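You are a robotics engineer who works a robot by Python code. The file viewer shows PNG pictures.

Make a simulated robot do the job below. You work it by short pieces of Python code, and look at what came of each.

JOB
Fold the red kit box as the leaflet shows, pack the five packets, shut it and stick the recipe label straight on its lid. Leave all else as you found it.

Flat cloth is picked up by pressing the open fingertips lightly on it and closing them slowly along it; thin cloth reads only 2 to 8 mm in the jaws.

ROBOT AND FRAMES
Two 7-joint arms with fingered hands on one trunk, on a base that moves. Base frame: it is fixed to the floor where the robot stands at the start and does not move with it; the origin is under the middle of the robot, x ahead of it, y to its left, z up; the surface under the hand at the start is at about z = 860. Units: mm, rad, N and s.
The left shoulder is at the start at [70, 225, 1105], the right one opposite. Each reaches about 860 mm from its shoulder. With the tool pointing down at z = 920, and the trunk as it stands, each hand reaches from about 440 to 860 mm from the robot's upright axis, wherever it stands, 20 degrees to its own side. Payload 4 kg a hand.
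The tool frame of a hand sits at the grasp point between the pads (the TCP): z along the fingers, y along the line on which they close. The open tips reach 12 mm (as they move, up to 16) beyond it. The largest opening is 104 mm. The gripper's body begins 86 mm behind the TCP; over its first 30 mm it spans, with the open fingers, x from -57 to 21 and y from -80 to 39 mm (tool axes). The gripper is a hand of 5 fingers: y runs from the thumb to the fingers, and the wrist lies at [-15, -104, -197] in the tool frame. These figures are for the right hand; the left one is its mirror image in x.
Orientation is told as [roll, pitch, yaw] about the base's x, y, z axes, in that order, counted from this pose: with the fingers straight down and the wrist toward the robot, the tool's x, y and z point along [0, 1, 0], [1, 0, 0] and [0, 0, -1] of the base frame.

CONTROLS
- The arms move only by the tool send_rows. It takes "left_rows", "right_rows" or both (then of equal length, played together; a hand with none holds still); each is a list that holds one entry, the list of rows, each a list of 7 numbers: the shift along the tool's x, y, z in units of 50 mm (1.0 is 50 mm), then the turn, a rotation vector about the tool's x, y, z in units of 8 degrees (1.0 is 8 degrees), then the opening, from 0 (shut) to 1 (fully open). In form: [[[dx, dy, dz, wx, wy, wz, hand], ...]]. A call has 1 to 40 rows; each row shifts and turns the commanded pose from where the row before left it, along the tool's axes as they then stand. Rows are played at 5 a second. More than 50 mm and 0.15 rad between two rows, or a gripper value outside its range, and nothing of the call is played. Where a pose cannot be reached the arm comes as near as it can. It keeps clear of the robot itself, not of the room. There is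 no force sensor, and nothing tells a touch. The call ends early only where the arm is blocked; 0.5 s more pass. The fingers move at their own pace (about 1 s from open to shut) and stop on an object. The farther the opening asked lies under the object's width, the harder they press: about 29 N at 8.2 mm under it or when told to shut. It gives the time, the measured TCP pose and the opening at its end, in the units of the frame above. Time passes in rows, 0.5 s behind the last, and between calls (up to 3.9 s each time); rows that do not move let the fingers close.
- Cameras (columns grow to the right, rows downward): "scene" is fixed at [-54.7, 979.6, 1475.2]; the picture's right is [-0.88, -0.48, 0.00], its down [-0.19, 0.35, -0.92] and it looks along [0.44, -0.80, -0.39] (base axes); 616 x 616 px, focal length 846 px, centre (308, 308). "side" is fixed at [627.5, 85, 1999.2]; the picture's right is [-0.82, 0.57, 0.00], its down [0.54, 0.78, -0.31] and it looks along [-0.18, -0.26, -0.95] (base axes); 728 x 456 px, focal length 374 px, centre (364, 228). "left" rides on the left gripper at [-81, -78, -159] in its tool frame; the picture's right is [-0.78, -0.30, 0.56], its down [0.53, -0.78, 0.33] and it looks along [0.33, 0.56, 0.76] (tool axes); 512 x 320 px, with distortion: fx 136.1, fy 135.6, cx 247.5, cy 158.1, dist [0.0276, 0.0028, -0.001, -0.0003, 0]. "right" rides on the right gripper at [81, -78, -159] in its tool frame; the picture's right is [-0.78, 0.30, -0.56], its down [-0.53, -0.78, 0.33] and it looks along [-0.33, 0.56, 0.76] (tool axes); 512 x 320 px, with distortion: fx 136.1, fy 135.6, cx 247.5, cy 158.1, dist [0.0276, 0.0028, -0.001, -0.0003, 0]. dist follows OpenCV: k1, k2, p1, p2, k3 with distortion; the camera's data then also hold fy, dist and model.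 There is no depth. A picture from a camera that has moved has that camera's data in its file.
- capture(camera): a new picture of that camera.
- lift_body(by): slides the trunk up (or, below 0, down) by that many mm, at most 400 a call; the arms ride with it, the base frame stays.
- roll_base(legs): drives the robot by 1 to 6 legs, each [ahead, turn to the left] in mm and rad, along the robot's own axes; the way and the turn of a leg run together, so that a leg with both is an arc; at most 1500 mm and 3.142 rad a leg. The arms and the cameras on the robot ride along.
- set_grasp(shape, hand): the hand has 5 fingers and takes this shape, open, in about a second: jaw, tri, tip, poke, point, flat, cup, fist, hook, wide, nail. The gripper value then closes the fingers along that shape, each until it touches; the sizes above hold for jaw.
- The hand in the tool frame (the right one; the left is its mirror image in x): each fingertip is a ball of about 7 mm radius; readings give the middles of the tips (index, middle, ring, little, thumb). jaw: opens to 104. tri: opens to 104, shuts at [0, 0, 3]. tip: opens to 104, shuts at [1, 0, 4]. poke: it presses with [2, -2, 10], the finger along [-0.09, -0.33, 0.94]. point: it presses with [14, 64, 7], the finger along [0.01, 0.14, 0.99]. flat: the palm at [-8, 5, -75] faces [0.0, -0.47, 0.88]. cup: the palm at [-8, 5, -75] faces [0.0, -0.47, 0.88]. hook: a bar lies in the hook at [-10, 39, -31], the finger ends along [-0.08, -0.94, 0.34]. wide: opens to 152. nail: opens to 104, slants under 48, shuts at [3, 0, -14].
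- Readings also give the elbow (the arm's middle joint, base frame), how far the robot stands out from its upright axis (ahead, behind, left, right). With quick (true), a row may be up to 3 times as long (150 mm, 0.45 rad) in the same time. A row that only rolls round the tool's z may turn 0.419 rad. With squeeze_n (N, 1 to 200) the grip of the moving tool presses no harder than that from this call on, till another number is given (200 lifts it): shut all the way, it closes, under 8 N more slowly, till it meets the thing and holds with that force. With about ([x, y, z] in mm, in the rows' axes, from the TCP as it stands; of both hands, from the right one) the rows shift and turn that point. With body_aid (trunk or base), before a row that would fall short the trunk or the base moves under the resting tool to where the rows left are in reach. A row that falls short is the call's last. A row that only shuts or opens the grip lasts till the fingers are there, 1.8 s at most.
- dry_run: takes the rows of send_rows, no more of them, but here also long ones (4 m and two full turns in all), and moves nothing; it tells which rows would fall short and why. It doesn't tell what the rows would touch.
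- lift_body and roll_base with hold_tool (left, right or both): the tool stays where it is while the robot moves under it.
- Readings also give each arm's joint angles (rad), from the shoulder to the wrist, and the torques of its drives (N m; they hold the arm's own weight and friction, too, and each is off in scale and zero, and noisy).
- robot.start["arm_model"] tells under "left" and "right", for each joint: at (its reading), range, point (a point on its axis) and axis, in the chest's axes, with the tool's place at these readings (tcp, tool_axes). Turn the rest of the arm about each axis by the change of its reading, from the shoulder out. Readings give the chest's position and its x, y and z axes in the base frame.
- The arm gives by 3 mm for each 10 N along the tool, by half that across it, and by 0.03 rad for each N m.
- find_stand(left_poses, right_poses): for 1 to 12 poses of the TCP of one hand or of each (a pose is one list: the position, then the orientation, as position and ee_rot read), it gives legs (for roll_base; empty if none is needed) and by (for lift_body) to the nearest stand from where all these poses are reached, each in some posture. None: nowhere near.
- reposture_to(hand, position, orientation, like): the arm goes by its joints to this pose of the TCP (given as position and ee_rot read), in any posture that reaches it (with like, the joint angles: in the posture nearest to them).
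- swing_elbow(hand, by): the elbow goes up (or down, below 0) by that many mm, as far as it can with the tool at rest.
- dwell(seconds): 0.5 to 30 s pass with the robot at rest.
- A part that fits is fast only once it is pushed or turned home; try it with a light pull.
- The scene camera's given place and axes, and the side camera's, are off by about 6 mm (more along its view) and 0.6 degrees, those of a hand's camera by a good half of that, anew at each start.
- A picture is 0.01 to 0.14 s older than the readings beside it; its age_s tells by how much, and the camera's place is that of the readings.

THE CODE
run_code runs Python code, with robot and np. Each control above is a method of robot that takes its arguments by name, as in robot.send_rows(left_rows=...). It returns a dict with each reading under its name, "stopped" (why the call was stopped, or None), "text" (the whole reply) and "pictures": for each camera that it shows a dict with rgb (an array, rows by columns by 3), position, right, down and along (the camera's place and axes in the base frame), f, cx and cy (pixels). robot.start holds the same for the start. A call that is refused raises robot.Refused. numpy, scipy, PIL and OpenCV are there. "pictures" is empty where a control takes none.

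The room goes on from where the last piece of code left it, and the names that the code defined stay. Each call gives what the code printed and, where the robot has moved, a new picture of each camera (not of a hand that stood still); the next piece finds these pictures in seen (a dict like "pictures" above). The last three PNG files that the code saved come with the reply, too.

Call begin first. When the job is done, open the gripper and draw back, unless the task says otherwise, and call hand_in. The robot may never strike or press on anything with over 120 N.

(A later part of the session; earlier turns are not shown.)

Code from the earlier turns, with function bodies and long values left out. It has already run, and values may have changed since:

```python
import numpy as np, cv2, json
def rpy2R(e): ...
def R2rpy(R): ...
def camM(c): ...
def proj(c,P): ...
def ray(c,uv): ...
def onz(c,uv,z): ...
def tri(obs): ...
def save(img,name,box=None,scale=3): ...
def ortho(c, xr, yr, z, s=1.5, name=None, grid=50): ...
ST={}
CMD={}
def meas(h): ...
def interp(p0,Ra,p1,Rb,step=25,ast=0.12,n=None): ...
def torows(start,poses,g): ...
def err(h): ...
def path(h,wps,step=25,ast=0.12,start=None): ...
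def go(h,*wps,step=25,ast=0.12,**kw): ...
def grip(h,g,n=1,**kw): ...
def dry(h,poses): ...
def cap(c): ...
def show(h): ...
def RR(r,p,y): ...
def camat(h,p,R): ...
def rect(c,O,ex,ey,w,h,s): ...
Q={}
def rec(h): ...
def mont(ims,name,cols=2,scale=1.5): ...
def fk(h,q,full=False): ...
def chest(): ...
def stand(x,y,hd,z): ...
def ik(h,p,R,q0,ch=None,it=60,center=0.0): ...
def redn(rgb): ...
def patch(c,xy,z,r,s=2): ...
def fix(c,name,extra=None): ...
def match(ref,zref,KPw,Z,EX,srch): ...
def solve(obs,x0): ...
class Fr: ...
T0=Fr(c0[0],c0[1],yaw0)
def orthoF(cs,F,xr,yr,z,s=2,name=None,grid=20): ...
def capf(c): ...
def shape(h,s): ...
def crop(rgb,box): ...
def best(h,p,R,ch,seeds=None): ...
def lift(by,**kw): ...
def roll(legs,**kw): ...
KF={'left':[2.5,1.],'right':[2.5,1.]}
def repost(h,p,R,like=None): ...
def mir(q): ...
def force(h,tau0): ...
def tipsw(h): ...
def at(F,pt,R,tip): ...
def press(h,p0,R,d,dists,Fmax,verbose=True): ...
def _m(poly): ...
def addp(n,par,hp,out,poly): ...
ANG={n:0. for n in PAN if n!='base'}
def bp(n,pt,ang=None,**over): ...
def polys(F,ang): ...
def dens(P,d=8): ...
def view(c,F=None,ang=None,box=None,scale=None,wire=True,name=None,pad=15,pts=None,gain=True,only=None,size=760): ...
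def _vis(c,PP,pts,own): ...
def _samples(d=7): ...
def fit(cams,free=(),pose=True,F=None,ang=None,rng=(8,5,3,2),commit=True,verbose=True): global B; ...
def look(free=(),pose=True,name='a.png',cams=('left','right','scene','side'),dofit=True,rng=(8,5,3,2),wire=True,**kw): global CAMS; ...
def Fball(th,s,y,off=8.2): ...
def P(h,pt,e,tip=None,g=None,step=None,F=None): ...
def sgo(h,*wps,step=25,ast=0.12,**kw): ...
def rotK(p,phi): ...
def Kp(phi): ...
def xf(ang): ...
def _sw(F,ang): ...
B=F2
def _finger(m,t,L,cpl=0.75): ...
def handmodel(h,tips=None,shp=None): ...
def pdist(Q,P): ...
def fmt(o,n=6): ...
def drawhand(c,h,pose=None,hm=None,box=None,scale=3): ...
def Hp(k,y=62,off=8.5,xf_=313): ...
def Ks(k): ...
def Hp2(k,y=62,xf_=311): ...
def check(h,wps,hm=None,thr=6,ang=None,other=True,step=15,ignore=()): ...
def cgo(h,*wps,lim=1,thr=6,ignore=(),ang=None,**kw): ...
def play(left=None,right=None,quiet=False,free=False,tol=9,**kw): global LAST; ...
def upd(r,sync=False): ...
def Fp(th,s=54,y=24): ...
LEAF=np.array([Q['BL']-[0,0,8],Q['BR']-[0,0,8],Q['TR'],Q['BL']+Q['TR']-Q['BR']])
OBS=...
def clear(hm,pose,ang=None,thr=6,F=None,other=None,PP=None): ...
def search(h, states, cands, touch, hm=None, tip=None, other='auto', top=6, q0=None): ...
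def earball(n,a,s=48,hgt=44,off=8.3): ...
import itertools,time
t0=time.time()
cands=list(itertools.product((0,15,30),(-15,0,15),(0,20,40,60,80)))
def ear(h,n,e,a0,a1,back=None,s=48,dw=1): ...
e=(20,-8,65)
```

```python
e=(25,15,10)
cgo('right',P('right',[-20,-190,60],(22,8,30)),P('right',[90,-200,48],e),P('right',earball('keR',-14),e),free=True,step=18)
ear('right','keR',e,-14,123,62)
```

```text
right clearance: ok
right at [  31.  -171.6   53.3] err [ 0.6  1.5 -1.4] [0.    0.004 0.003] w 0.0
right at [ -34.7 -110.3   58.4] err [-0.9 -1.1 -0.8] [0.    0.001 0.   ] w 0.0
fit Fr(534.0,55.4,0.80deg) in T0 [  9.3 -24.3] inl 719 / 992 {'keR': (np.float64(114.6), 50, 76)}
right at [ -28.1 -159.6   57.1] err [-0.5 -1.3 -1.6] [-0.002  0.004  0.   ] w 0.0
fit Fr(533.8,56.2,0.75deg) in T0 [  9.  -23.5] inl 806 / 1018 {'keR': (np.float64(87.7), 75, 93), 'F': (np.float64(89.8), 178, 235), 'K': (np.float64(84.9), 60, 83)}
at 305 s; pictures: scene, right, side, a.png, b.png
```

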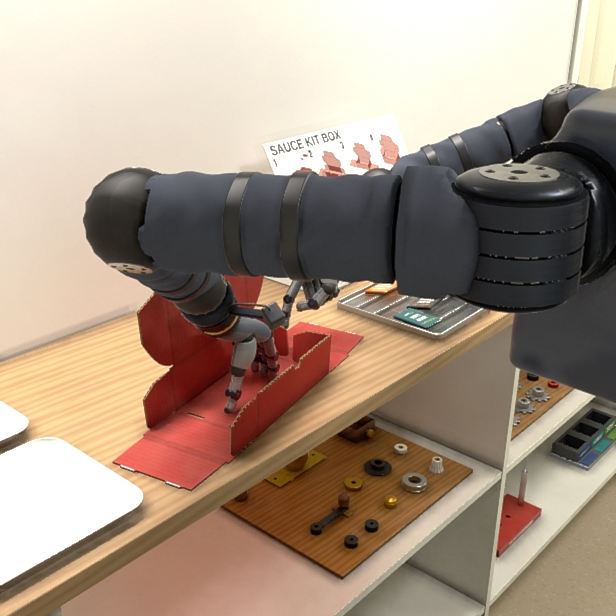

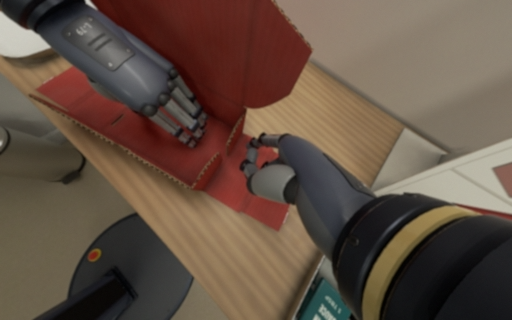

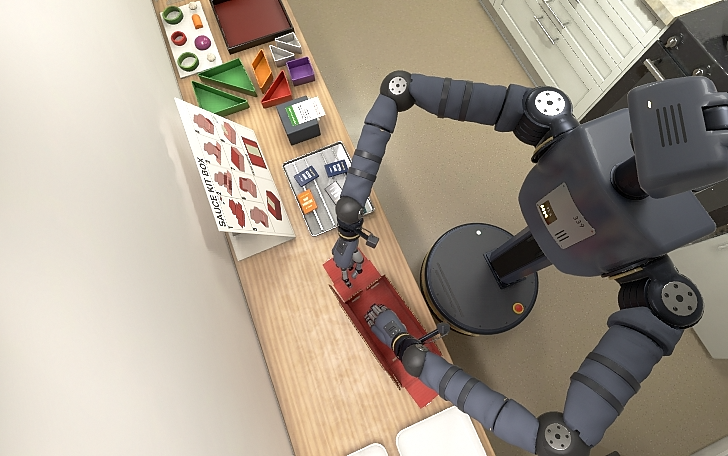

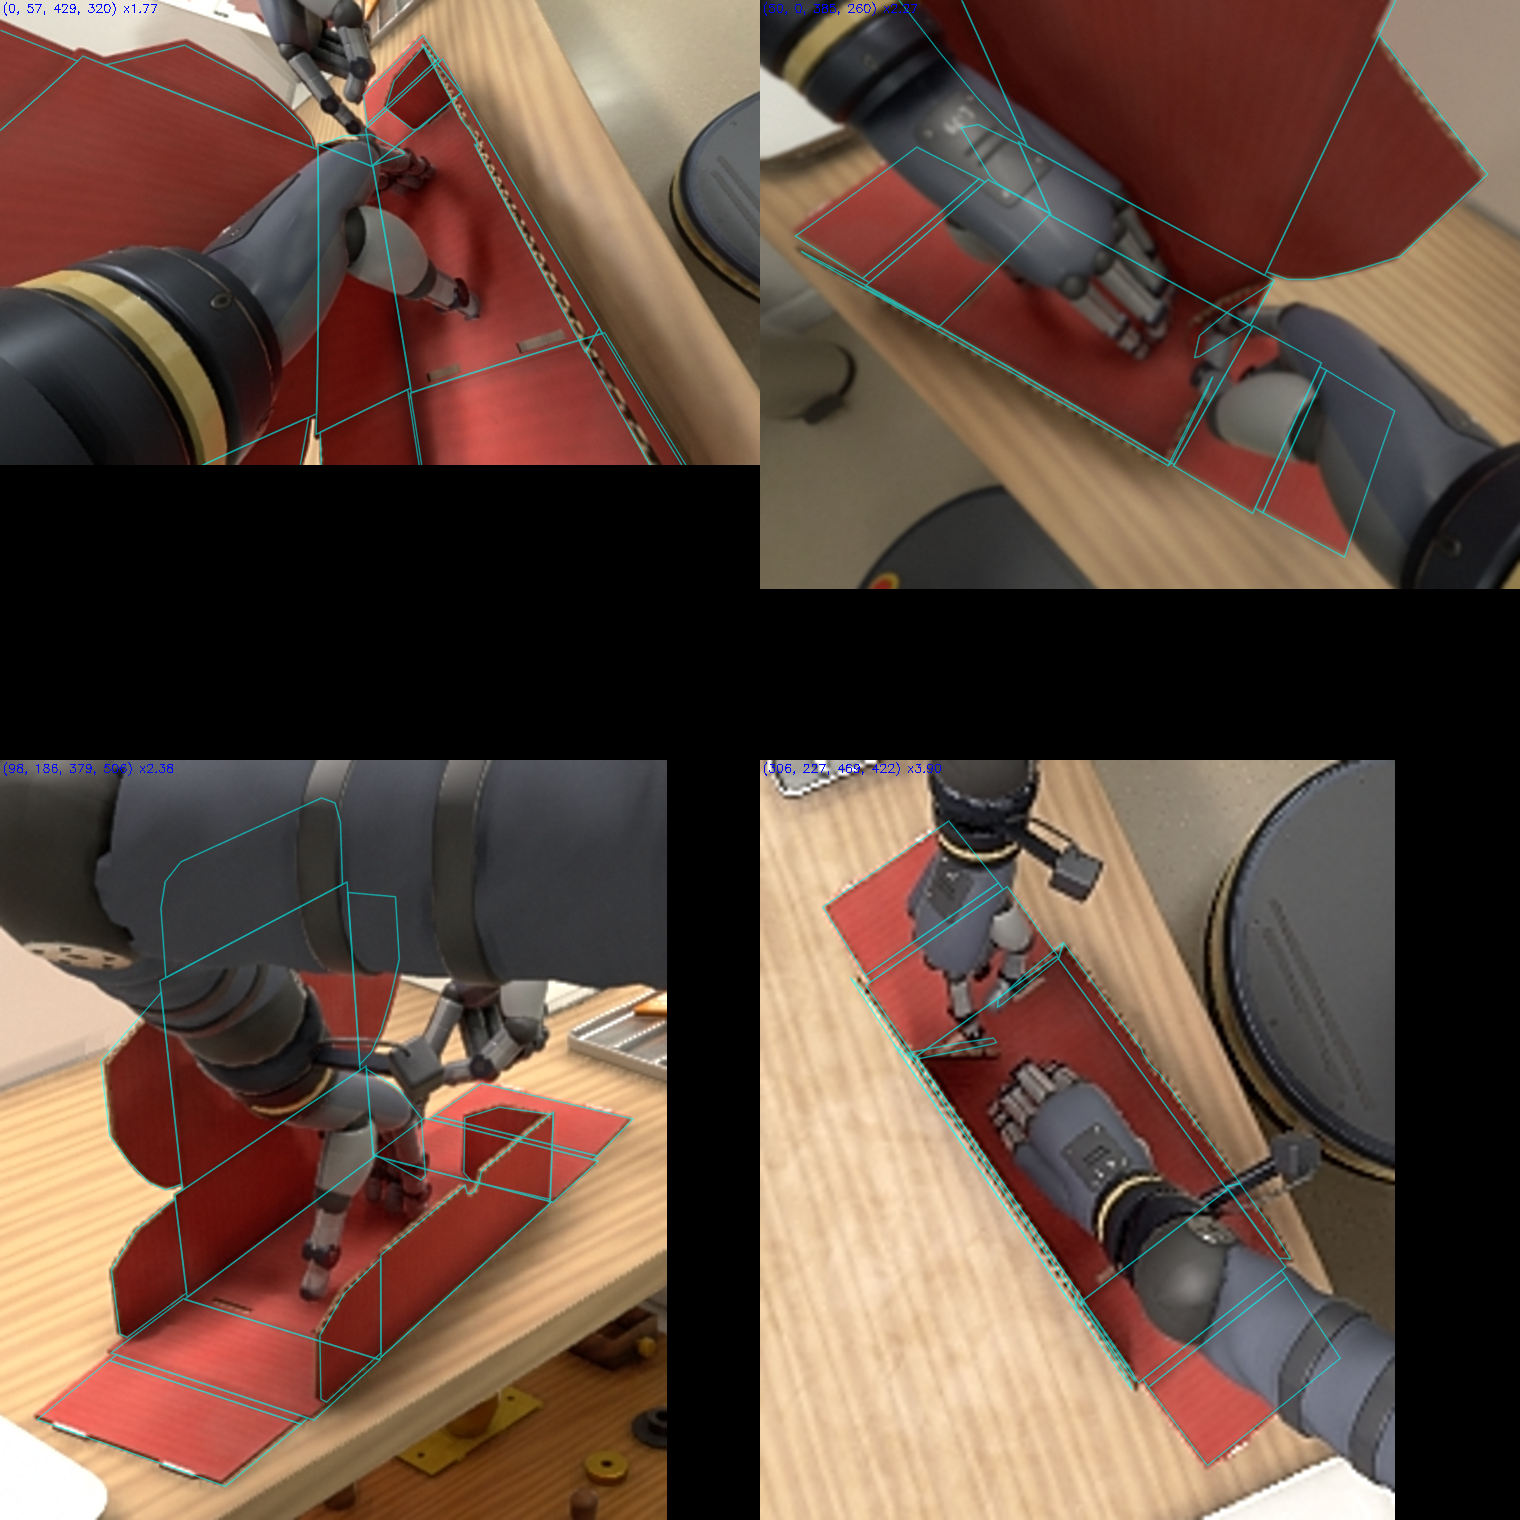

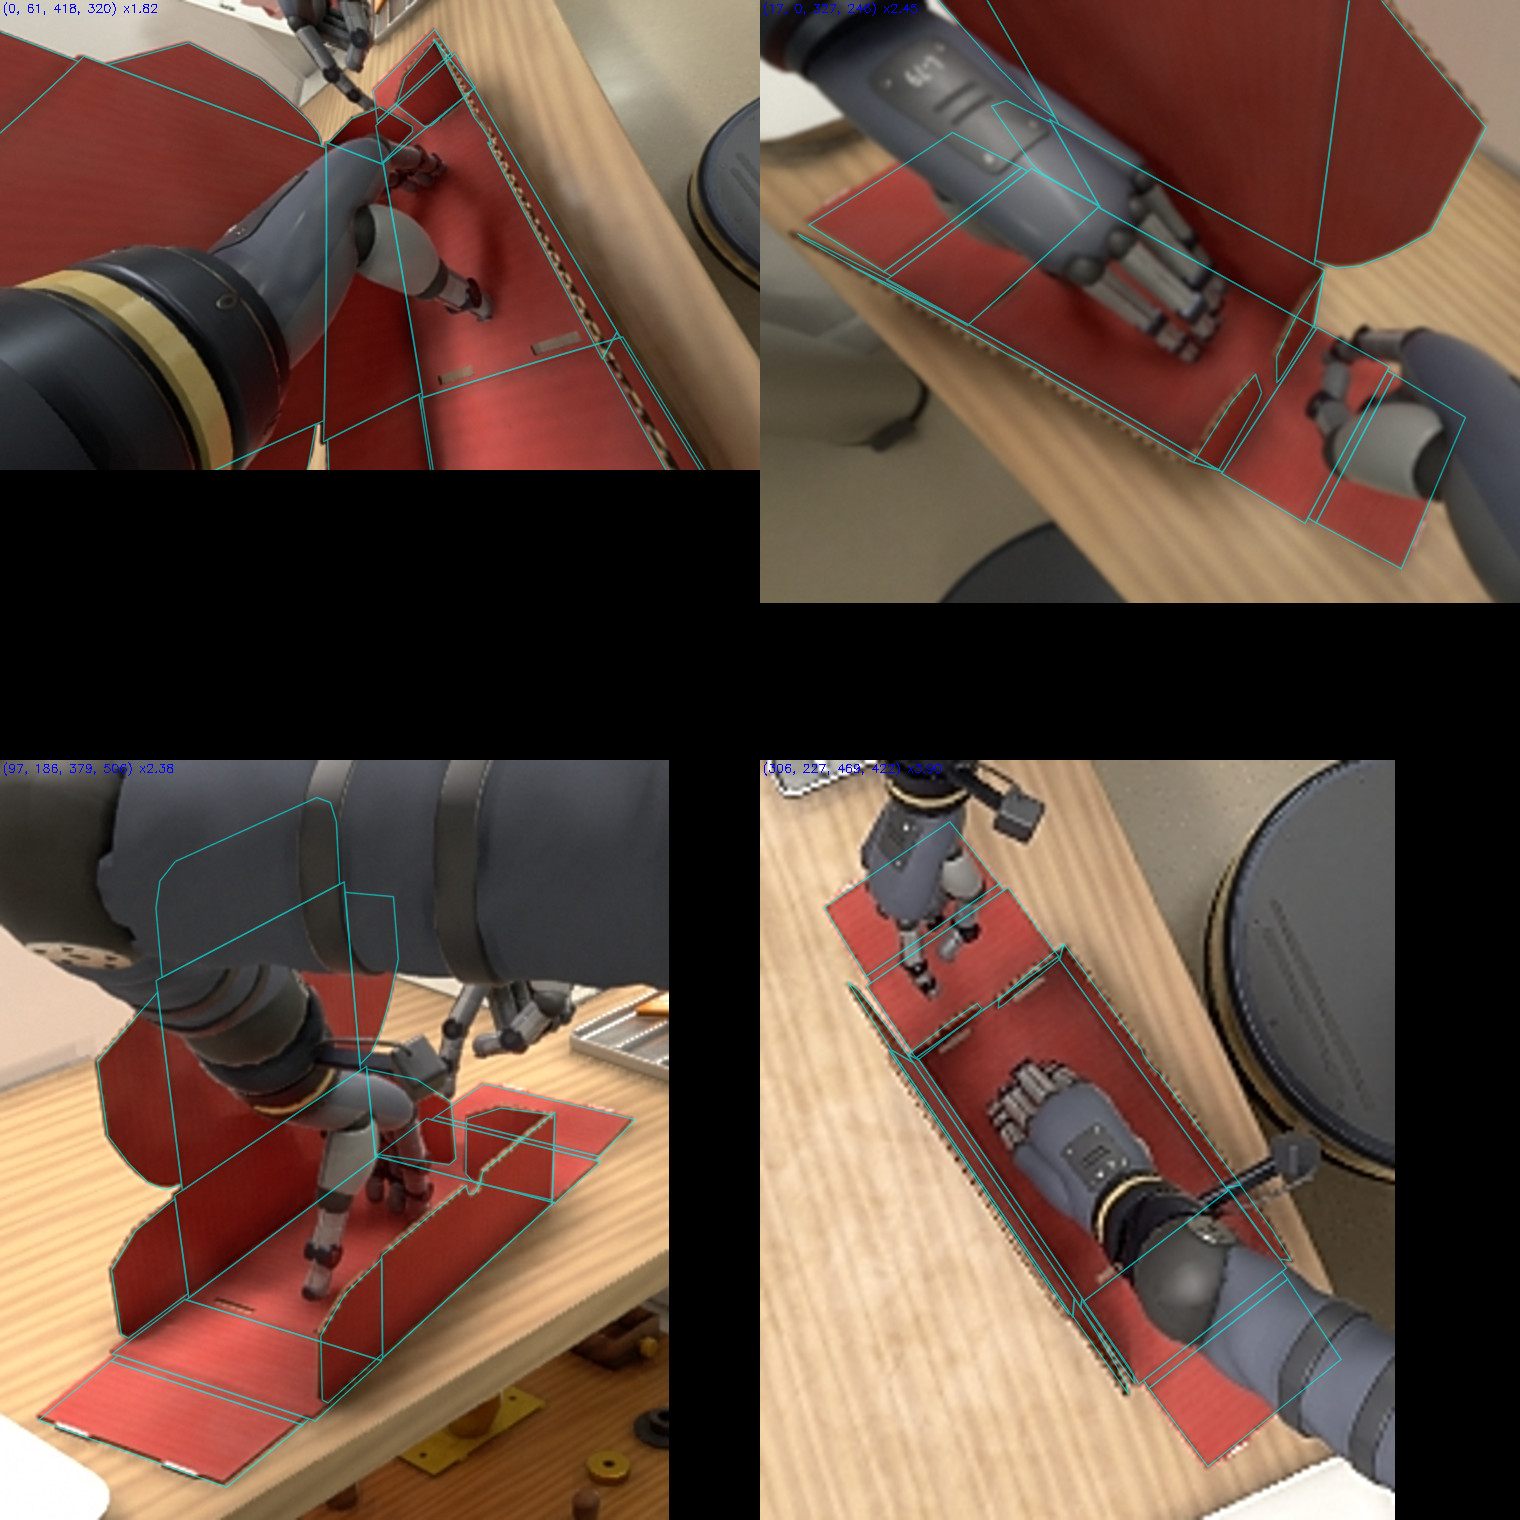

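```python
cgo('right',P('right',[-20,-190,110],(10,5,15)),P('right',[-40,-190,160],(0,0,10)),free=True)
sgo('left',(B.w([1,20,30]),B.r(0,0,-88)),step=5,free=True)
cgo('left',(B.w([-5,25,110]),B.r(0,0,-88)),(B.w([-30,200,150]),B.r(0,0,-60)),free=True)
shape('right','jaw'); shape('left','point'); grip('right',0.35,2); grip('left',1.0,2)
look(['F','K','feR','keR','lid'])
cgo('right',(B.w([-67,-35,130]),B.r(0,0,0)),(B.w([-67,-35,48]),B.r(0,0,0),None,12),free=True)
print(ST['right_fingertips'])
```

```text
right clearance: ok
right at [-101.  -212.4  160.3] err [-1.4  1.9  0.3] [-0.003 -0.002 -0.001] w 0.0
left at [-0.1 19.8 30.7] err [-1.1 -0.2  0.7] [-0.001 -0.004  0.005] w 96.5
left clearance: ok
left at [-31.  200.2 152.5] err [-1.   0.2  2.5] [-0.002 -0.005  0.006] w 96.6
right at [-101.4 -211.8  161. ] err [-1.5  2.2  1. ] [-0.002  0.001 -0.002] w 34.5
left at [-30.8 199.9 152.2] err [-0.6 -0.2  1.7] [-0.001 -0.002  0.004] w 0.2
fit Fr(534.2,56.8,0.72deg) in T0 [  9.3 -22.8] inl 1142 / 1266 {'F': (np.float64(88.7), 221, 240), 'K': (np.float64(85.1), 114, 119), 'feR': (np.float64(92.6), 85, 91), 'keR': (np.float64(87.3), 101, 117), 'lid': (np.float64(0.6), 0, 0)}
right clearance: ok
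right at [-65.4 -33.7  46.5] err [ 1.6  1.3 -1.5] [0.001 0.006 0.003] w 34.6
[[6.4, 25.2, 3.6], [-10.9, 24.3, 4.4], [-26.5, 26.2, 0.9], [-42.5, 28.5, -12.0], [-0.3, -25.7, 2.6]]
at 321 s; pictures: scene, right, left, side, a.png
```

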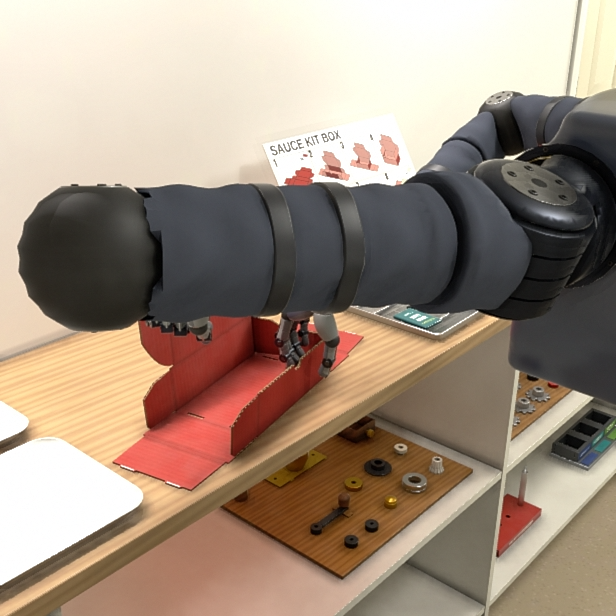

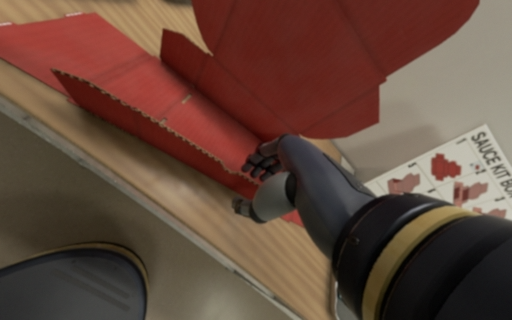

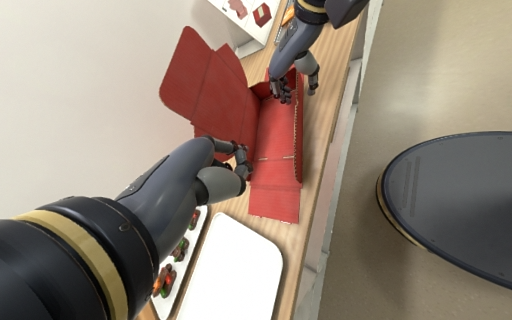

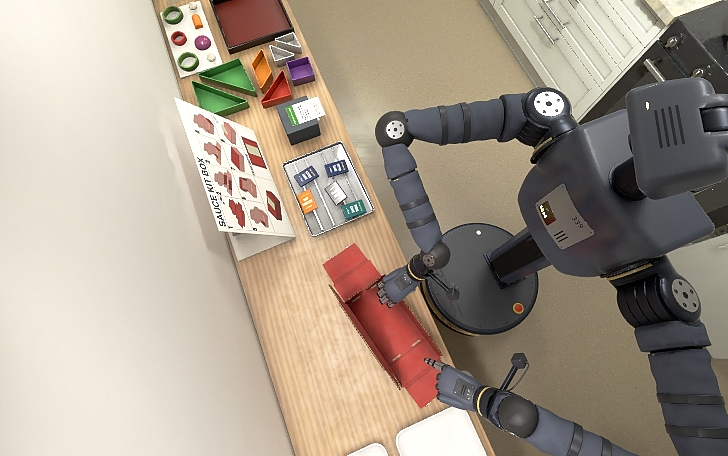

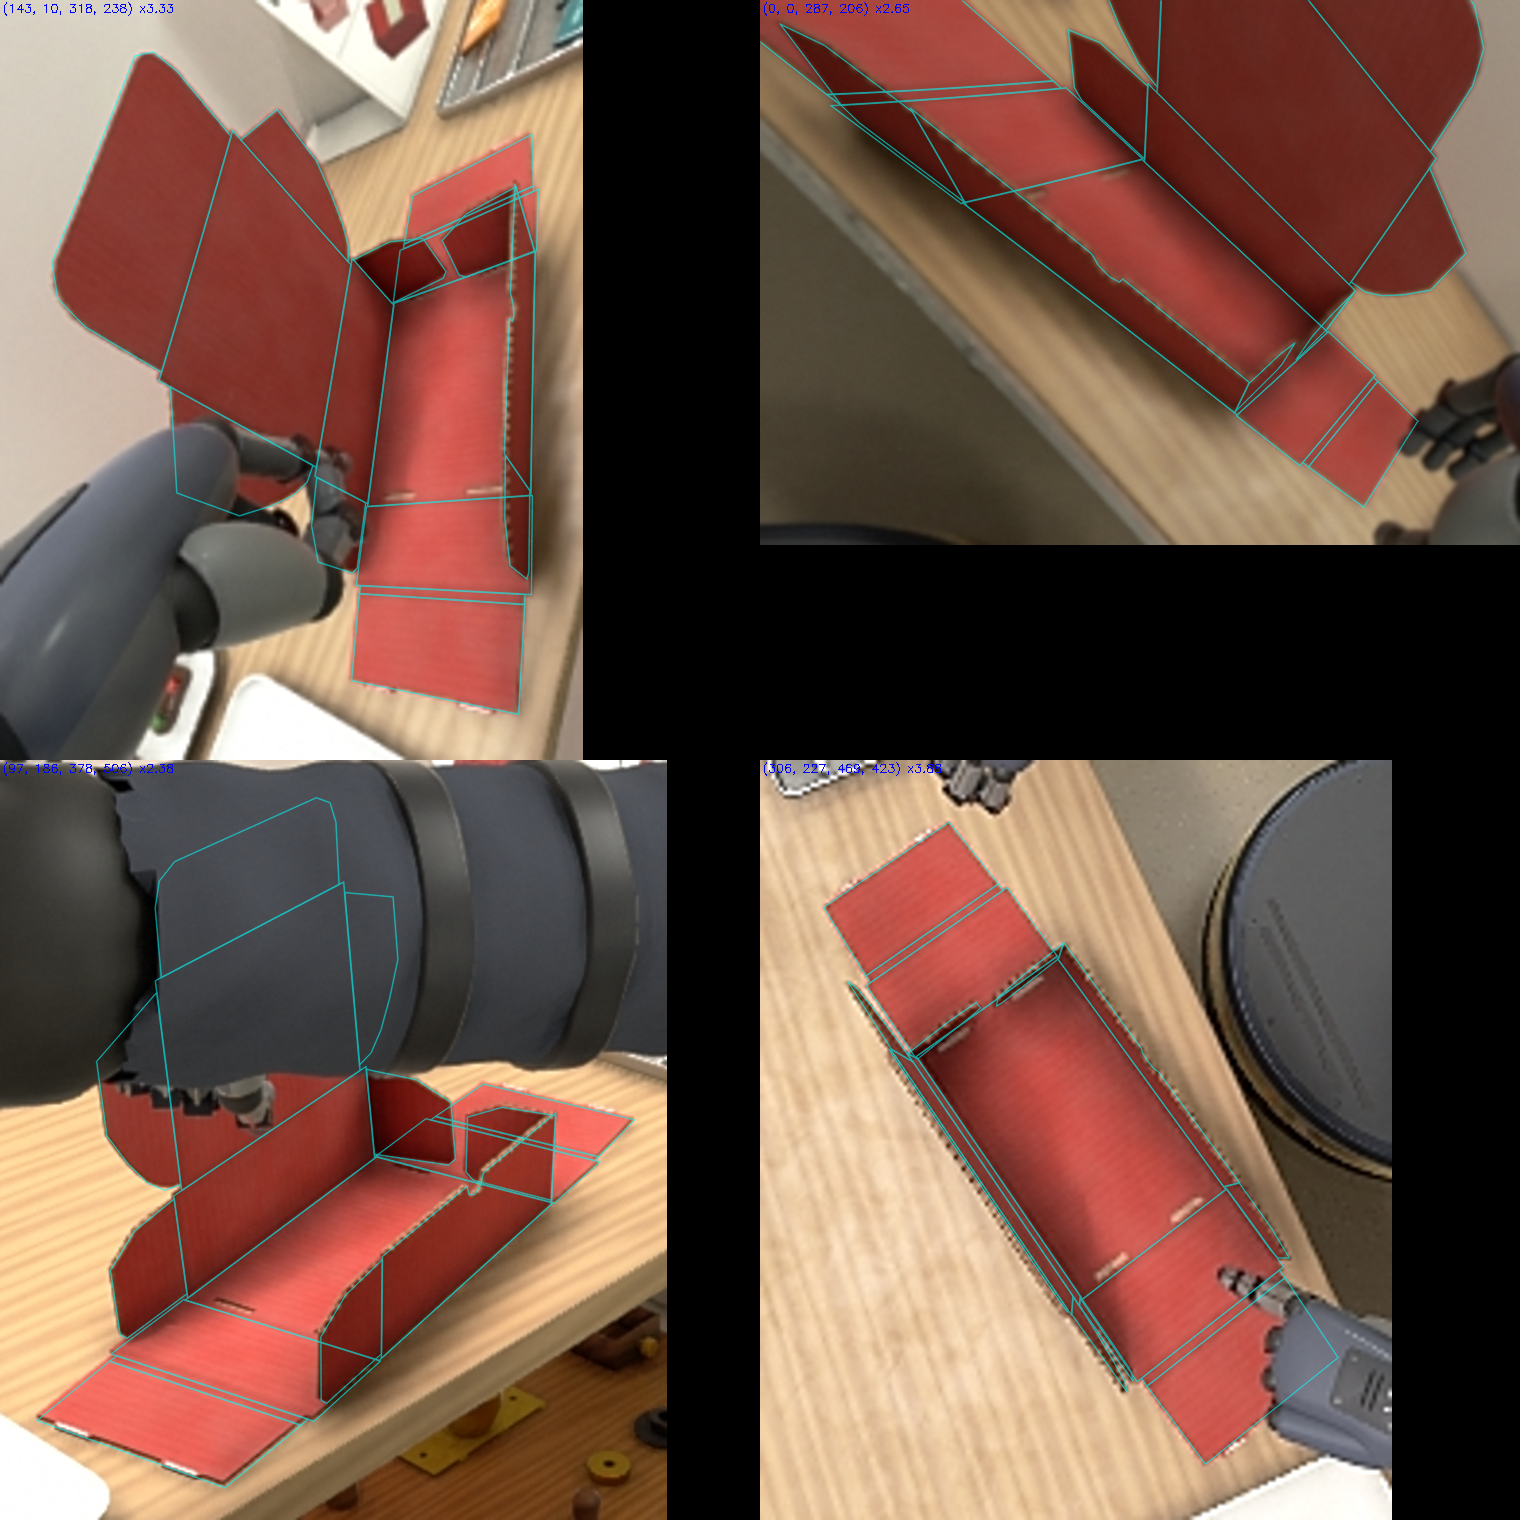

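```python
grip('right',0.0,2,squeeze_n=12)
def carry(h,F0,F1,n,dz=0):
    p,R=CMD[h]; pl=F0.b(p); Rl=F0.R.T@R; out=[]
    for k in range(1,n+1):
        f=k/n; o=F0.o+(F1.o-F0.o)*f; Fk=Fr(o[0],o[1],F0.yaw+(F1.yaw-F0.yaw)*f); out.append((Fk.w(pl)+[0,0,dz],Fk.R@Rl))
    return out
TY=T0.yaw-np.radians(1.9)
Bt=Fr(*T0.w([-80,-32,0])[:2],TY)
ps=carry('right',B,Bt,16,0.5); print(dry('right',ps))
play(right=ps); B=Bt
look(['F','K'])
```

```text
right at [-65.6 -33.8  46.1] err [ 1.1  1.  -1.6] [0.001 0.004 0.004] w 0.1
every row is in reach
right fingertips at the last pose, as now bent (base frame): [[379.0, 46.0, 904.0], [374.0, 30.0, 904.0], [369.0, 15.0, 907.0], [365.0, 0.0, 920.0], [364.0, 44.0, 905.0]]
right at [-164.5  -13.7   48.9] err [-2.4 -1.9  0.7] [-0.003 -0.002 -0.001] w 0.1
fit Fr(447.0,48.7,-21.72deg) in T0 [-75.3 -46. ] inl 917 / 1099 {'F': (np.float64(88.5), 140, 192), 'K': (np.float64(84.2), 106, 113)}
at 326 s; pictures: scene, right, side, a.png
```

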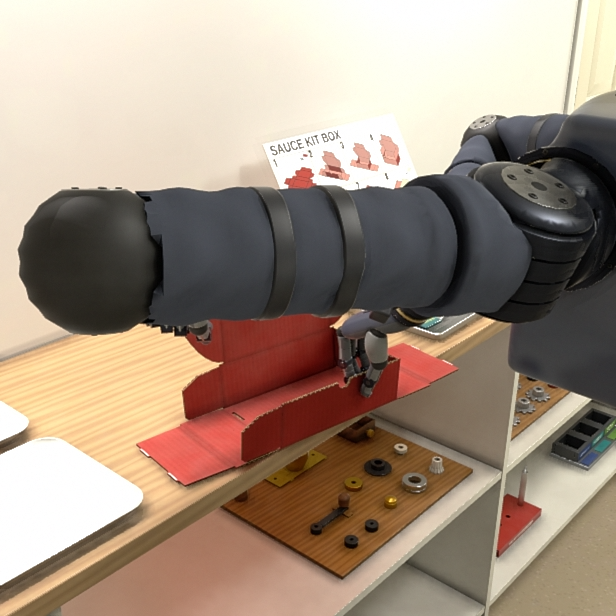

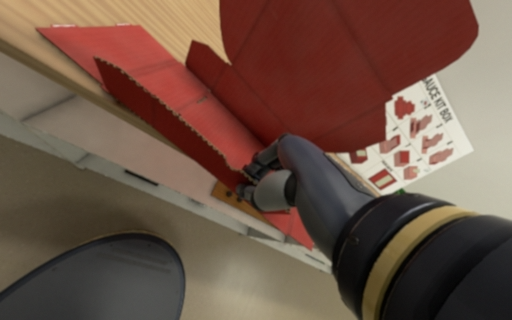

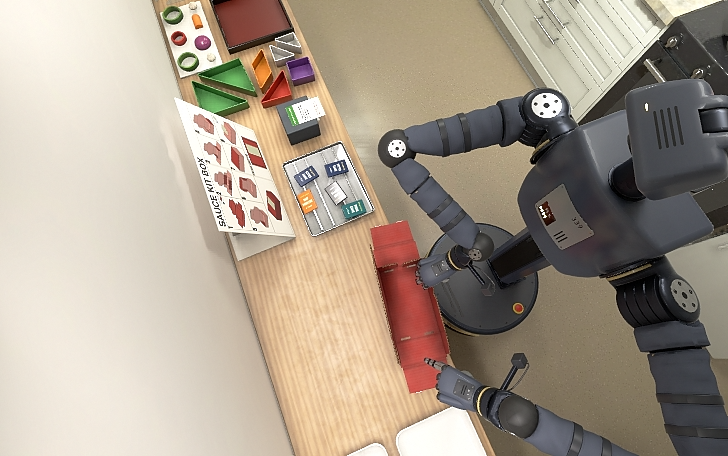

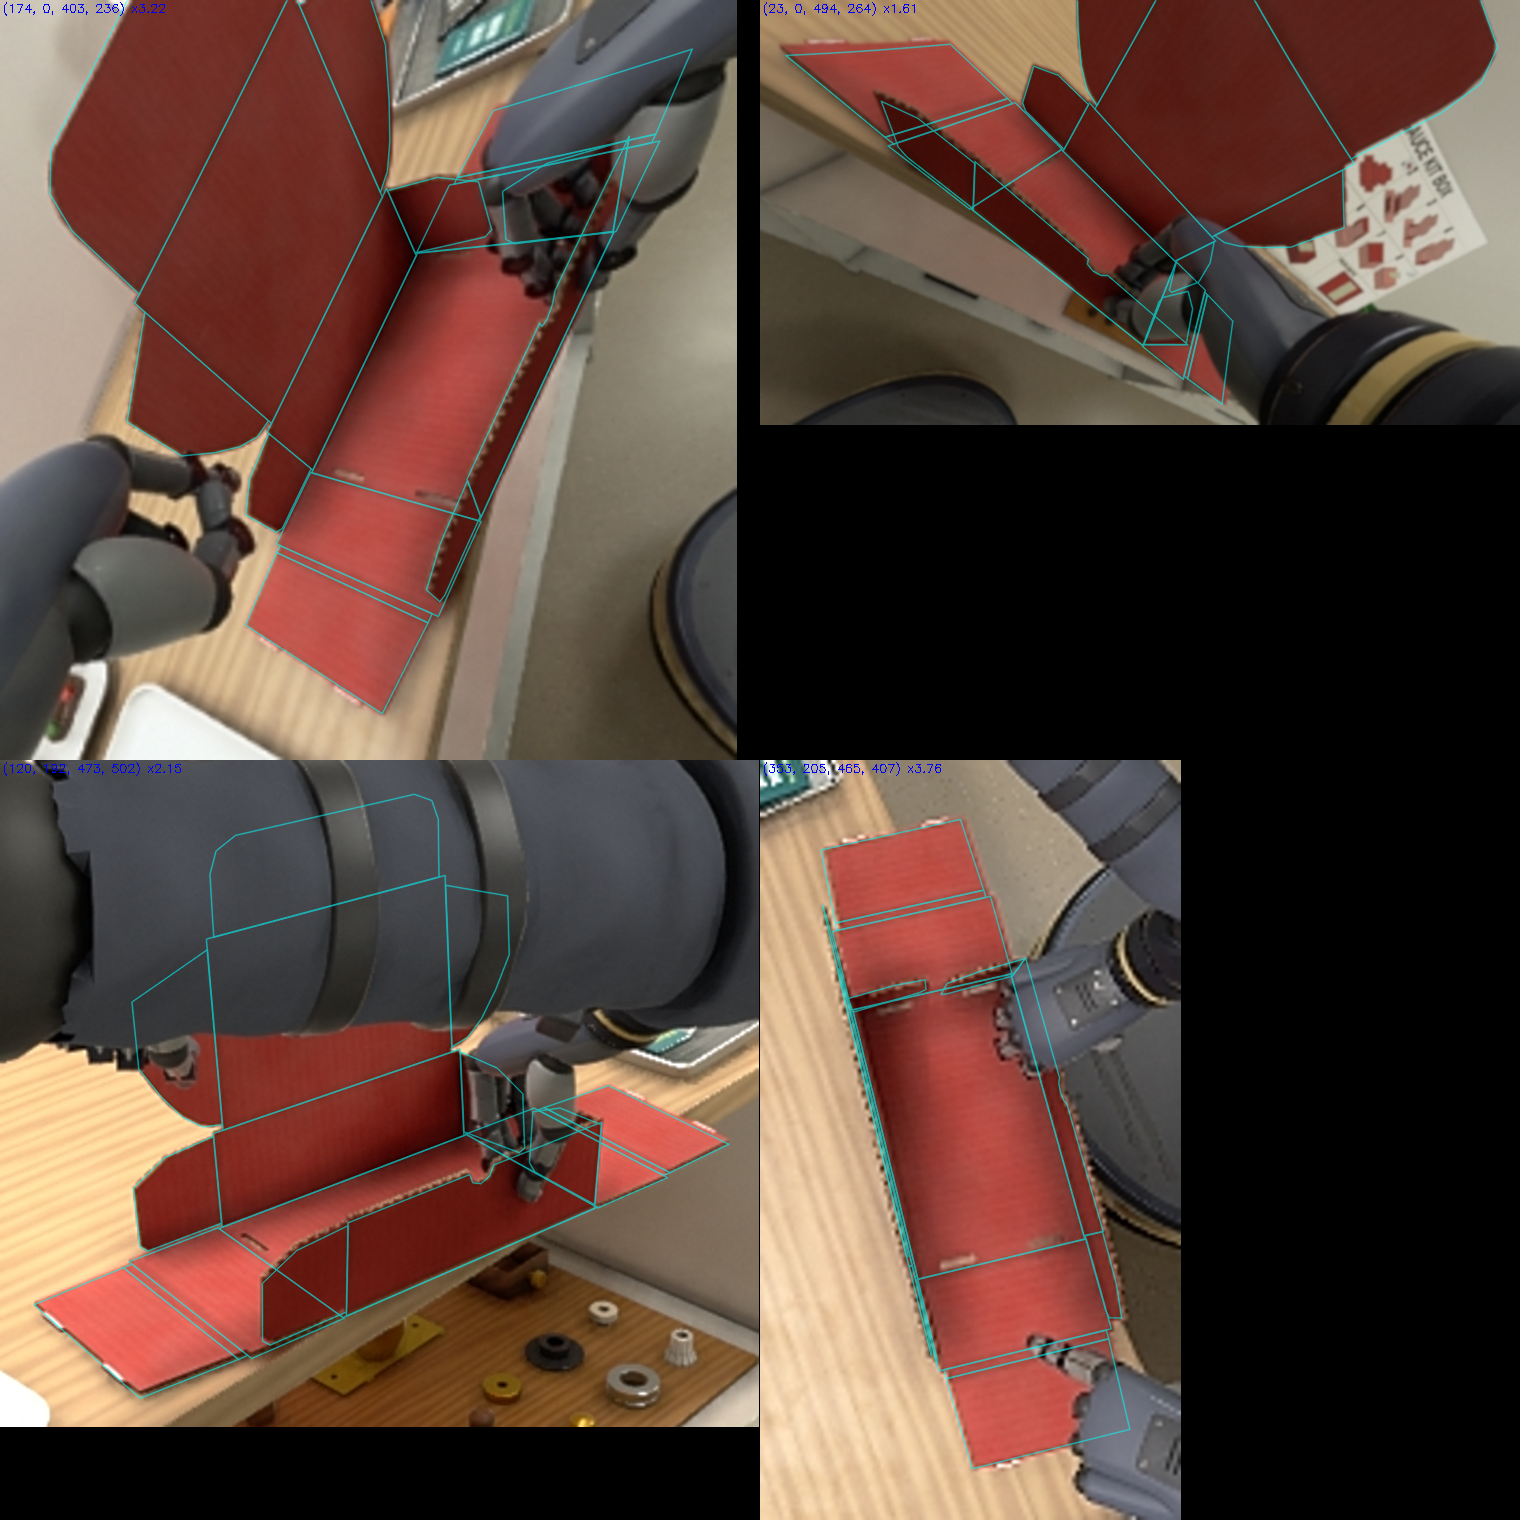

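```python
ps=carry('right',B,Bt,8,-1.5); print(dry('right',ps))
play(right=ps); B=Bt
look(['F','K'])
p,R=CMD['right']
play(right=[(p,R,0.1),(p,R,0.2),(p,R,0.35)],squeeze_n=200)
cgo('right',(p+[0,0,75],R),free=True,step=12,lim=-3)
look(['F','K','feR','keR'])
```

```text
every row is in reach
right fingertips at the last pose, as now bent (base frame): [[378.0, 51.0, 903.0], [375.0, 34.0, 903.0], [372.0, 18.0, 907.0], [372.0, 3.0, 919.0], [364.0, 46.0, 904.0]]
right at [-69.2 -31.5  47.1] err [-1.1 -0.2  0.4] [ 0.001 -0.001 -0.003] w 0.1
fit Fr(445.6,61.2,-14.31deg) in T0 [-78.7 -33.8] inl 946 / 1101 {'F': (np.float64(88.2), 179, 196), 'K': (np.float64(84.6), 59, 82)}
right at [-68.2 -34.2  47.3] err [-1.  -0.1  0.6] [ 0.002  0.    -0.001] w 32.9
right clearance: ok
right at [-67.8 -34.1 120.7] err [-0.6  0.  -1. ] [ 0.002  0.    -0.001] w 32.9
fit Fr(444.9,61.5,-14.20deg) in T0 [-79.5 -33.7] inl 1065 / 1250 {'F': (np.float64(88.0), 192, 209), 'K': (np.float64(84.8), 63, 113), 'feR': (np.float64(93.6), 73, 84), 'keR': (np.float64(86.8), 79, 102)}
at 333 s; pictures: scene, right, side, a.png
```

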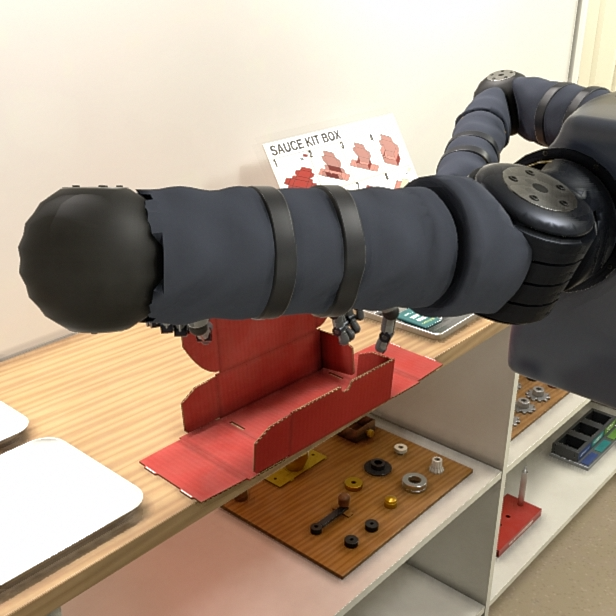

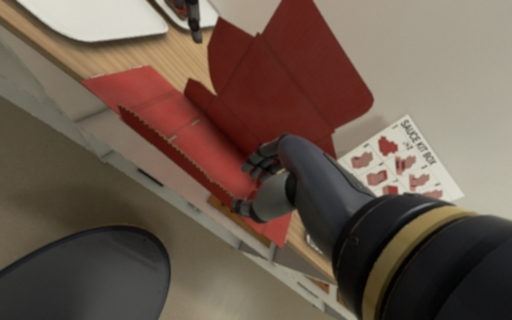

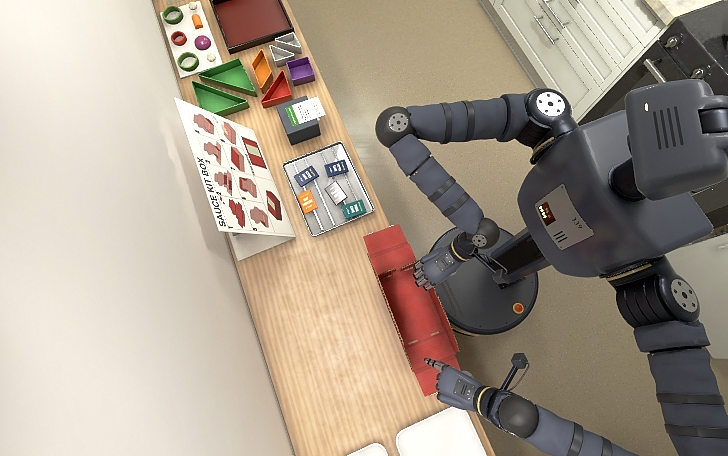

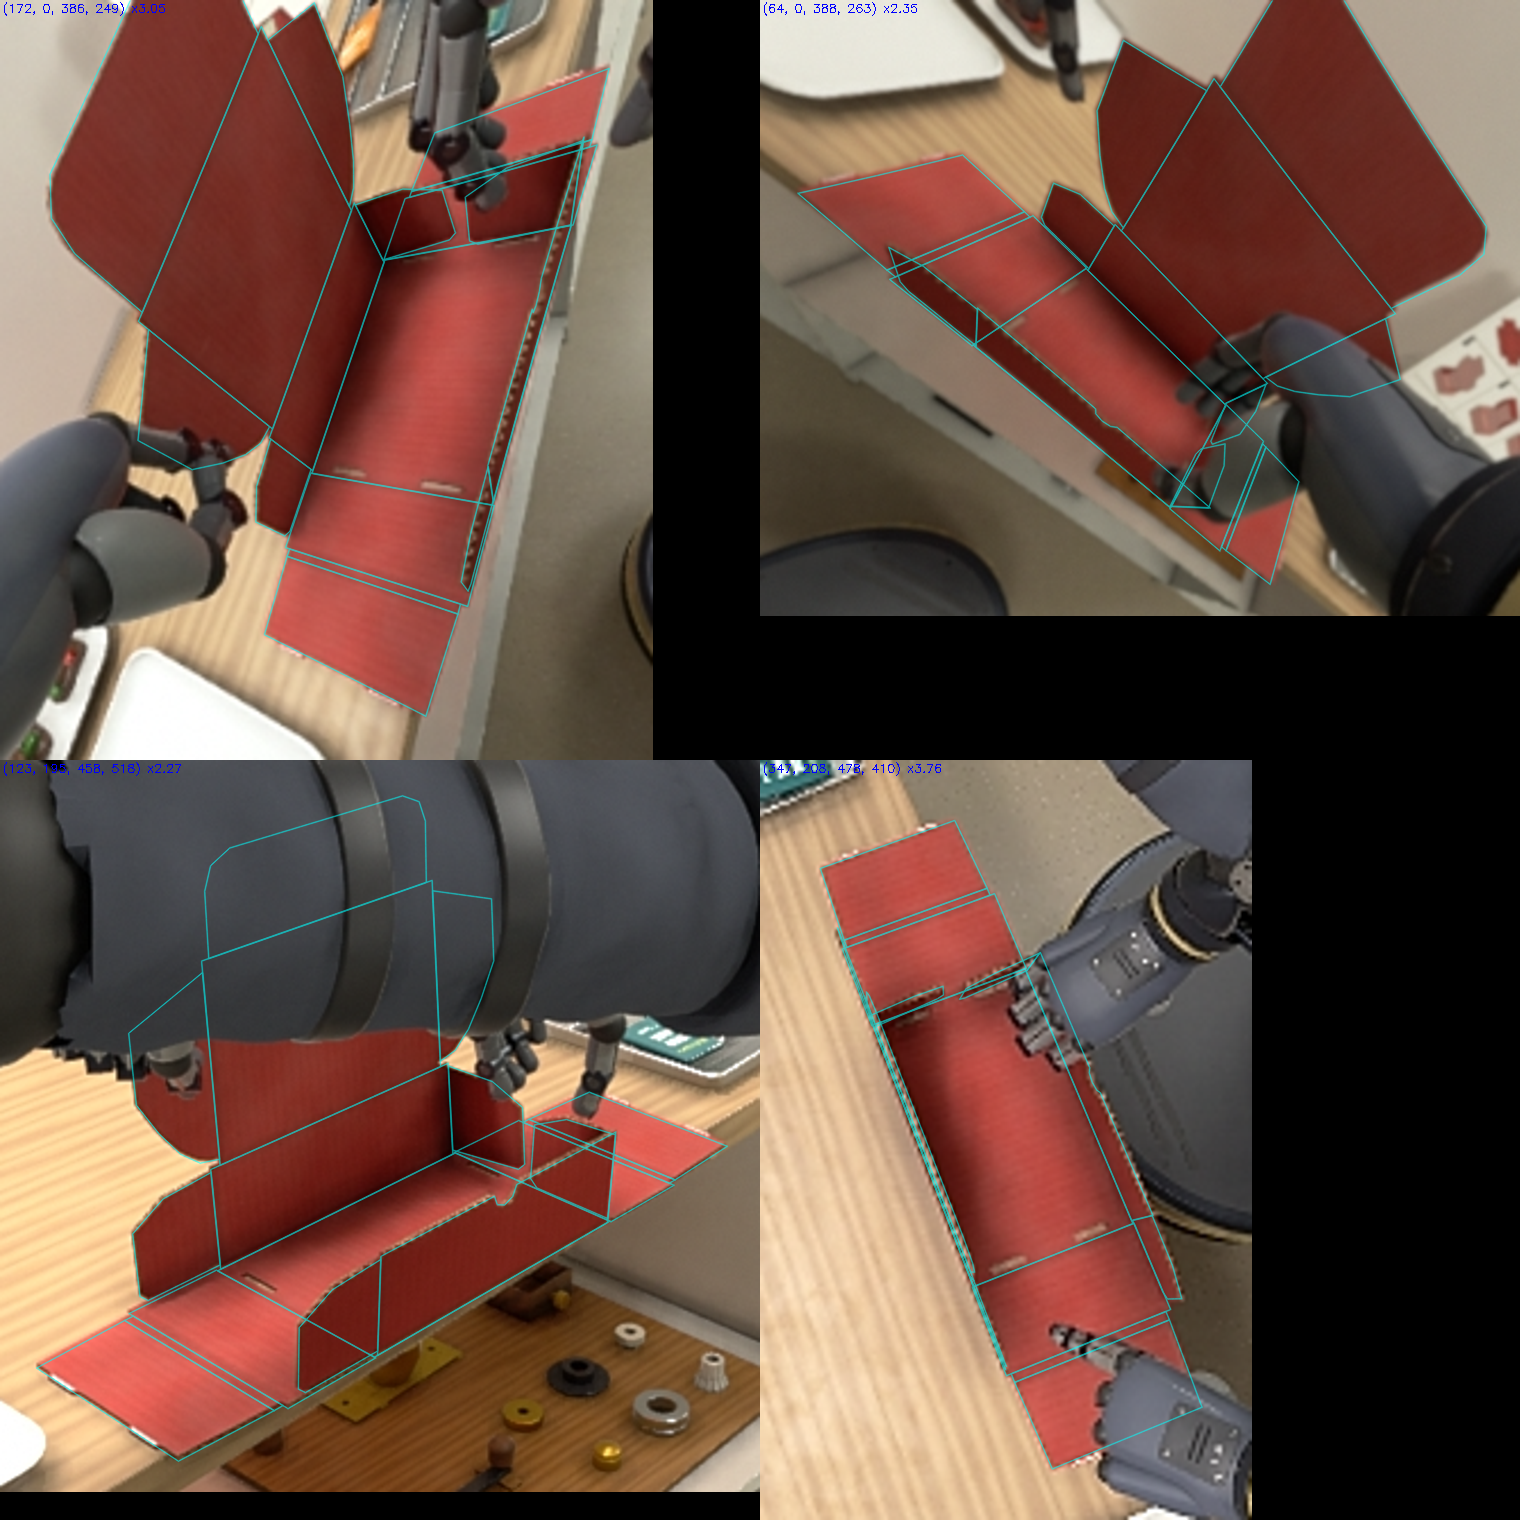

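```python
roll([[-65,0]]); KF['left'][0]=KF['right'][0]=3
grip('right',0.75,2)
Rr_=B.r(0,0,88)
cgo('right',(B.w([-90,-60,130]),B.r(0,0,40)),(B.w([-10,-25,110]),Rr_),(B.w([-2,-25,60]),Rr_),free=True)
cgo('right',(B.w([-2,-25,24]),Rr_),free=True,step=10)
sgo('right',(B.w([-2,-25,5.5]),B.r(0,1.0,88)),step=4,tol=15)
e=(-20,-8,-65)
cgo('left',P('left',[-110,170,110],e),P('left',[-105,150,50],e),P('left',earball('feL',-15),e),free=True,step=18)
look(['F'],dofit=True)
ear('left','feL',e,-15,124,62)
```

```text
base [-70.6, 150.2, -0.217] in T0 [-603.  -36.] -2.460352979601752
right at [-129.4  -35.9  122. ] err [-0.9 -1.   1.2] [0. 0. 0.] w 81.8
right clearance: ok
right at [ -2.9 -26.8  60.5] err [-0.9 -1.8  0.5] [-0.004  0.004 -0.005] w 81.8
right clearance: ok
right at [ -3.  -24.9  23.6] err [-1.   0.2 -0.4] [ 0.002 -0.003  0.003] w 81.8
right at [ -1.2 -24.2  14.5] err [0.8 0.8 9. ] [ 0.022 -0.004  0.003] w 80.6
left clearance: ok
left at [-102.7  212.6   33.4] err [0.7 1.5 2.1] [ 0.001 -0.006 -0.001] w 0.2
fit Fr(445.3,62.0,-14.22deg) in T0 [-79.2 -33.1] inl 743 / 919 {'F': (np.float64(88.8), 162, 205)}
left at [-38.9 147.   32.8] err [-0.8  0.1 -0.2] [-0.001 -0.008  0.   ] w 0.2
fit Fr(445.9,61.8,-14.30deg) in T0 [-78.6 -33.2] inl 802 / 1037 {'feL': (np.float64(128.0), 85, 107)}
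left at [-44.  195.8  33.6] err [ 0.  -0.9  0.8] [ 0.    -0.005 -0.002] w 0.1
fit Fr(446.0,60.9,-14.19deg) in T0 [-78.3 -34.1] inl 775 / 987 {'feL': (np.float64(91.8), 73, 109), 'F': (np.float64(88.7), 184, 200), 'K': (np.float64(85.0), 31, 73)}
at 353 s; pictures: scene, right, left, side, a.png, b.png
```

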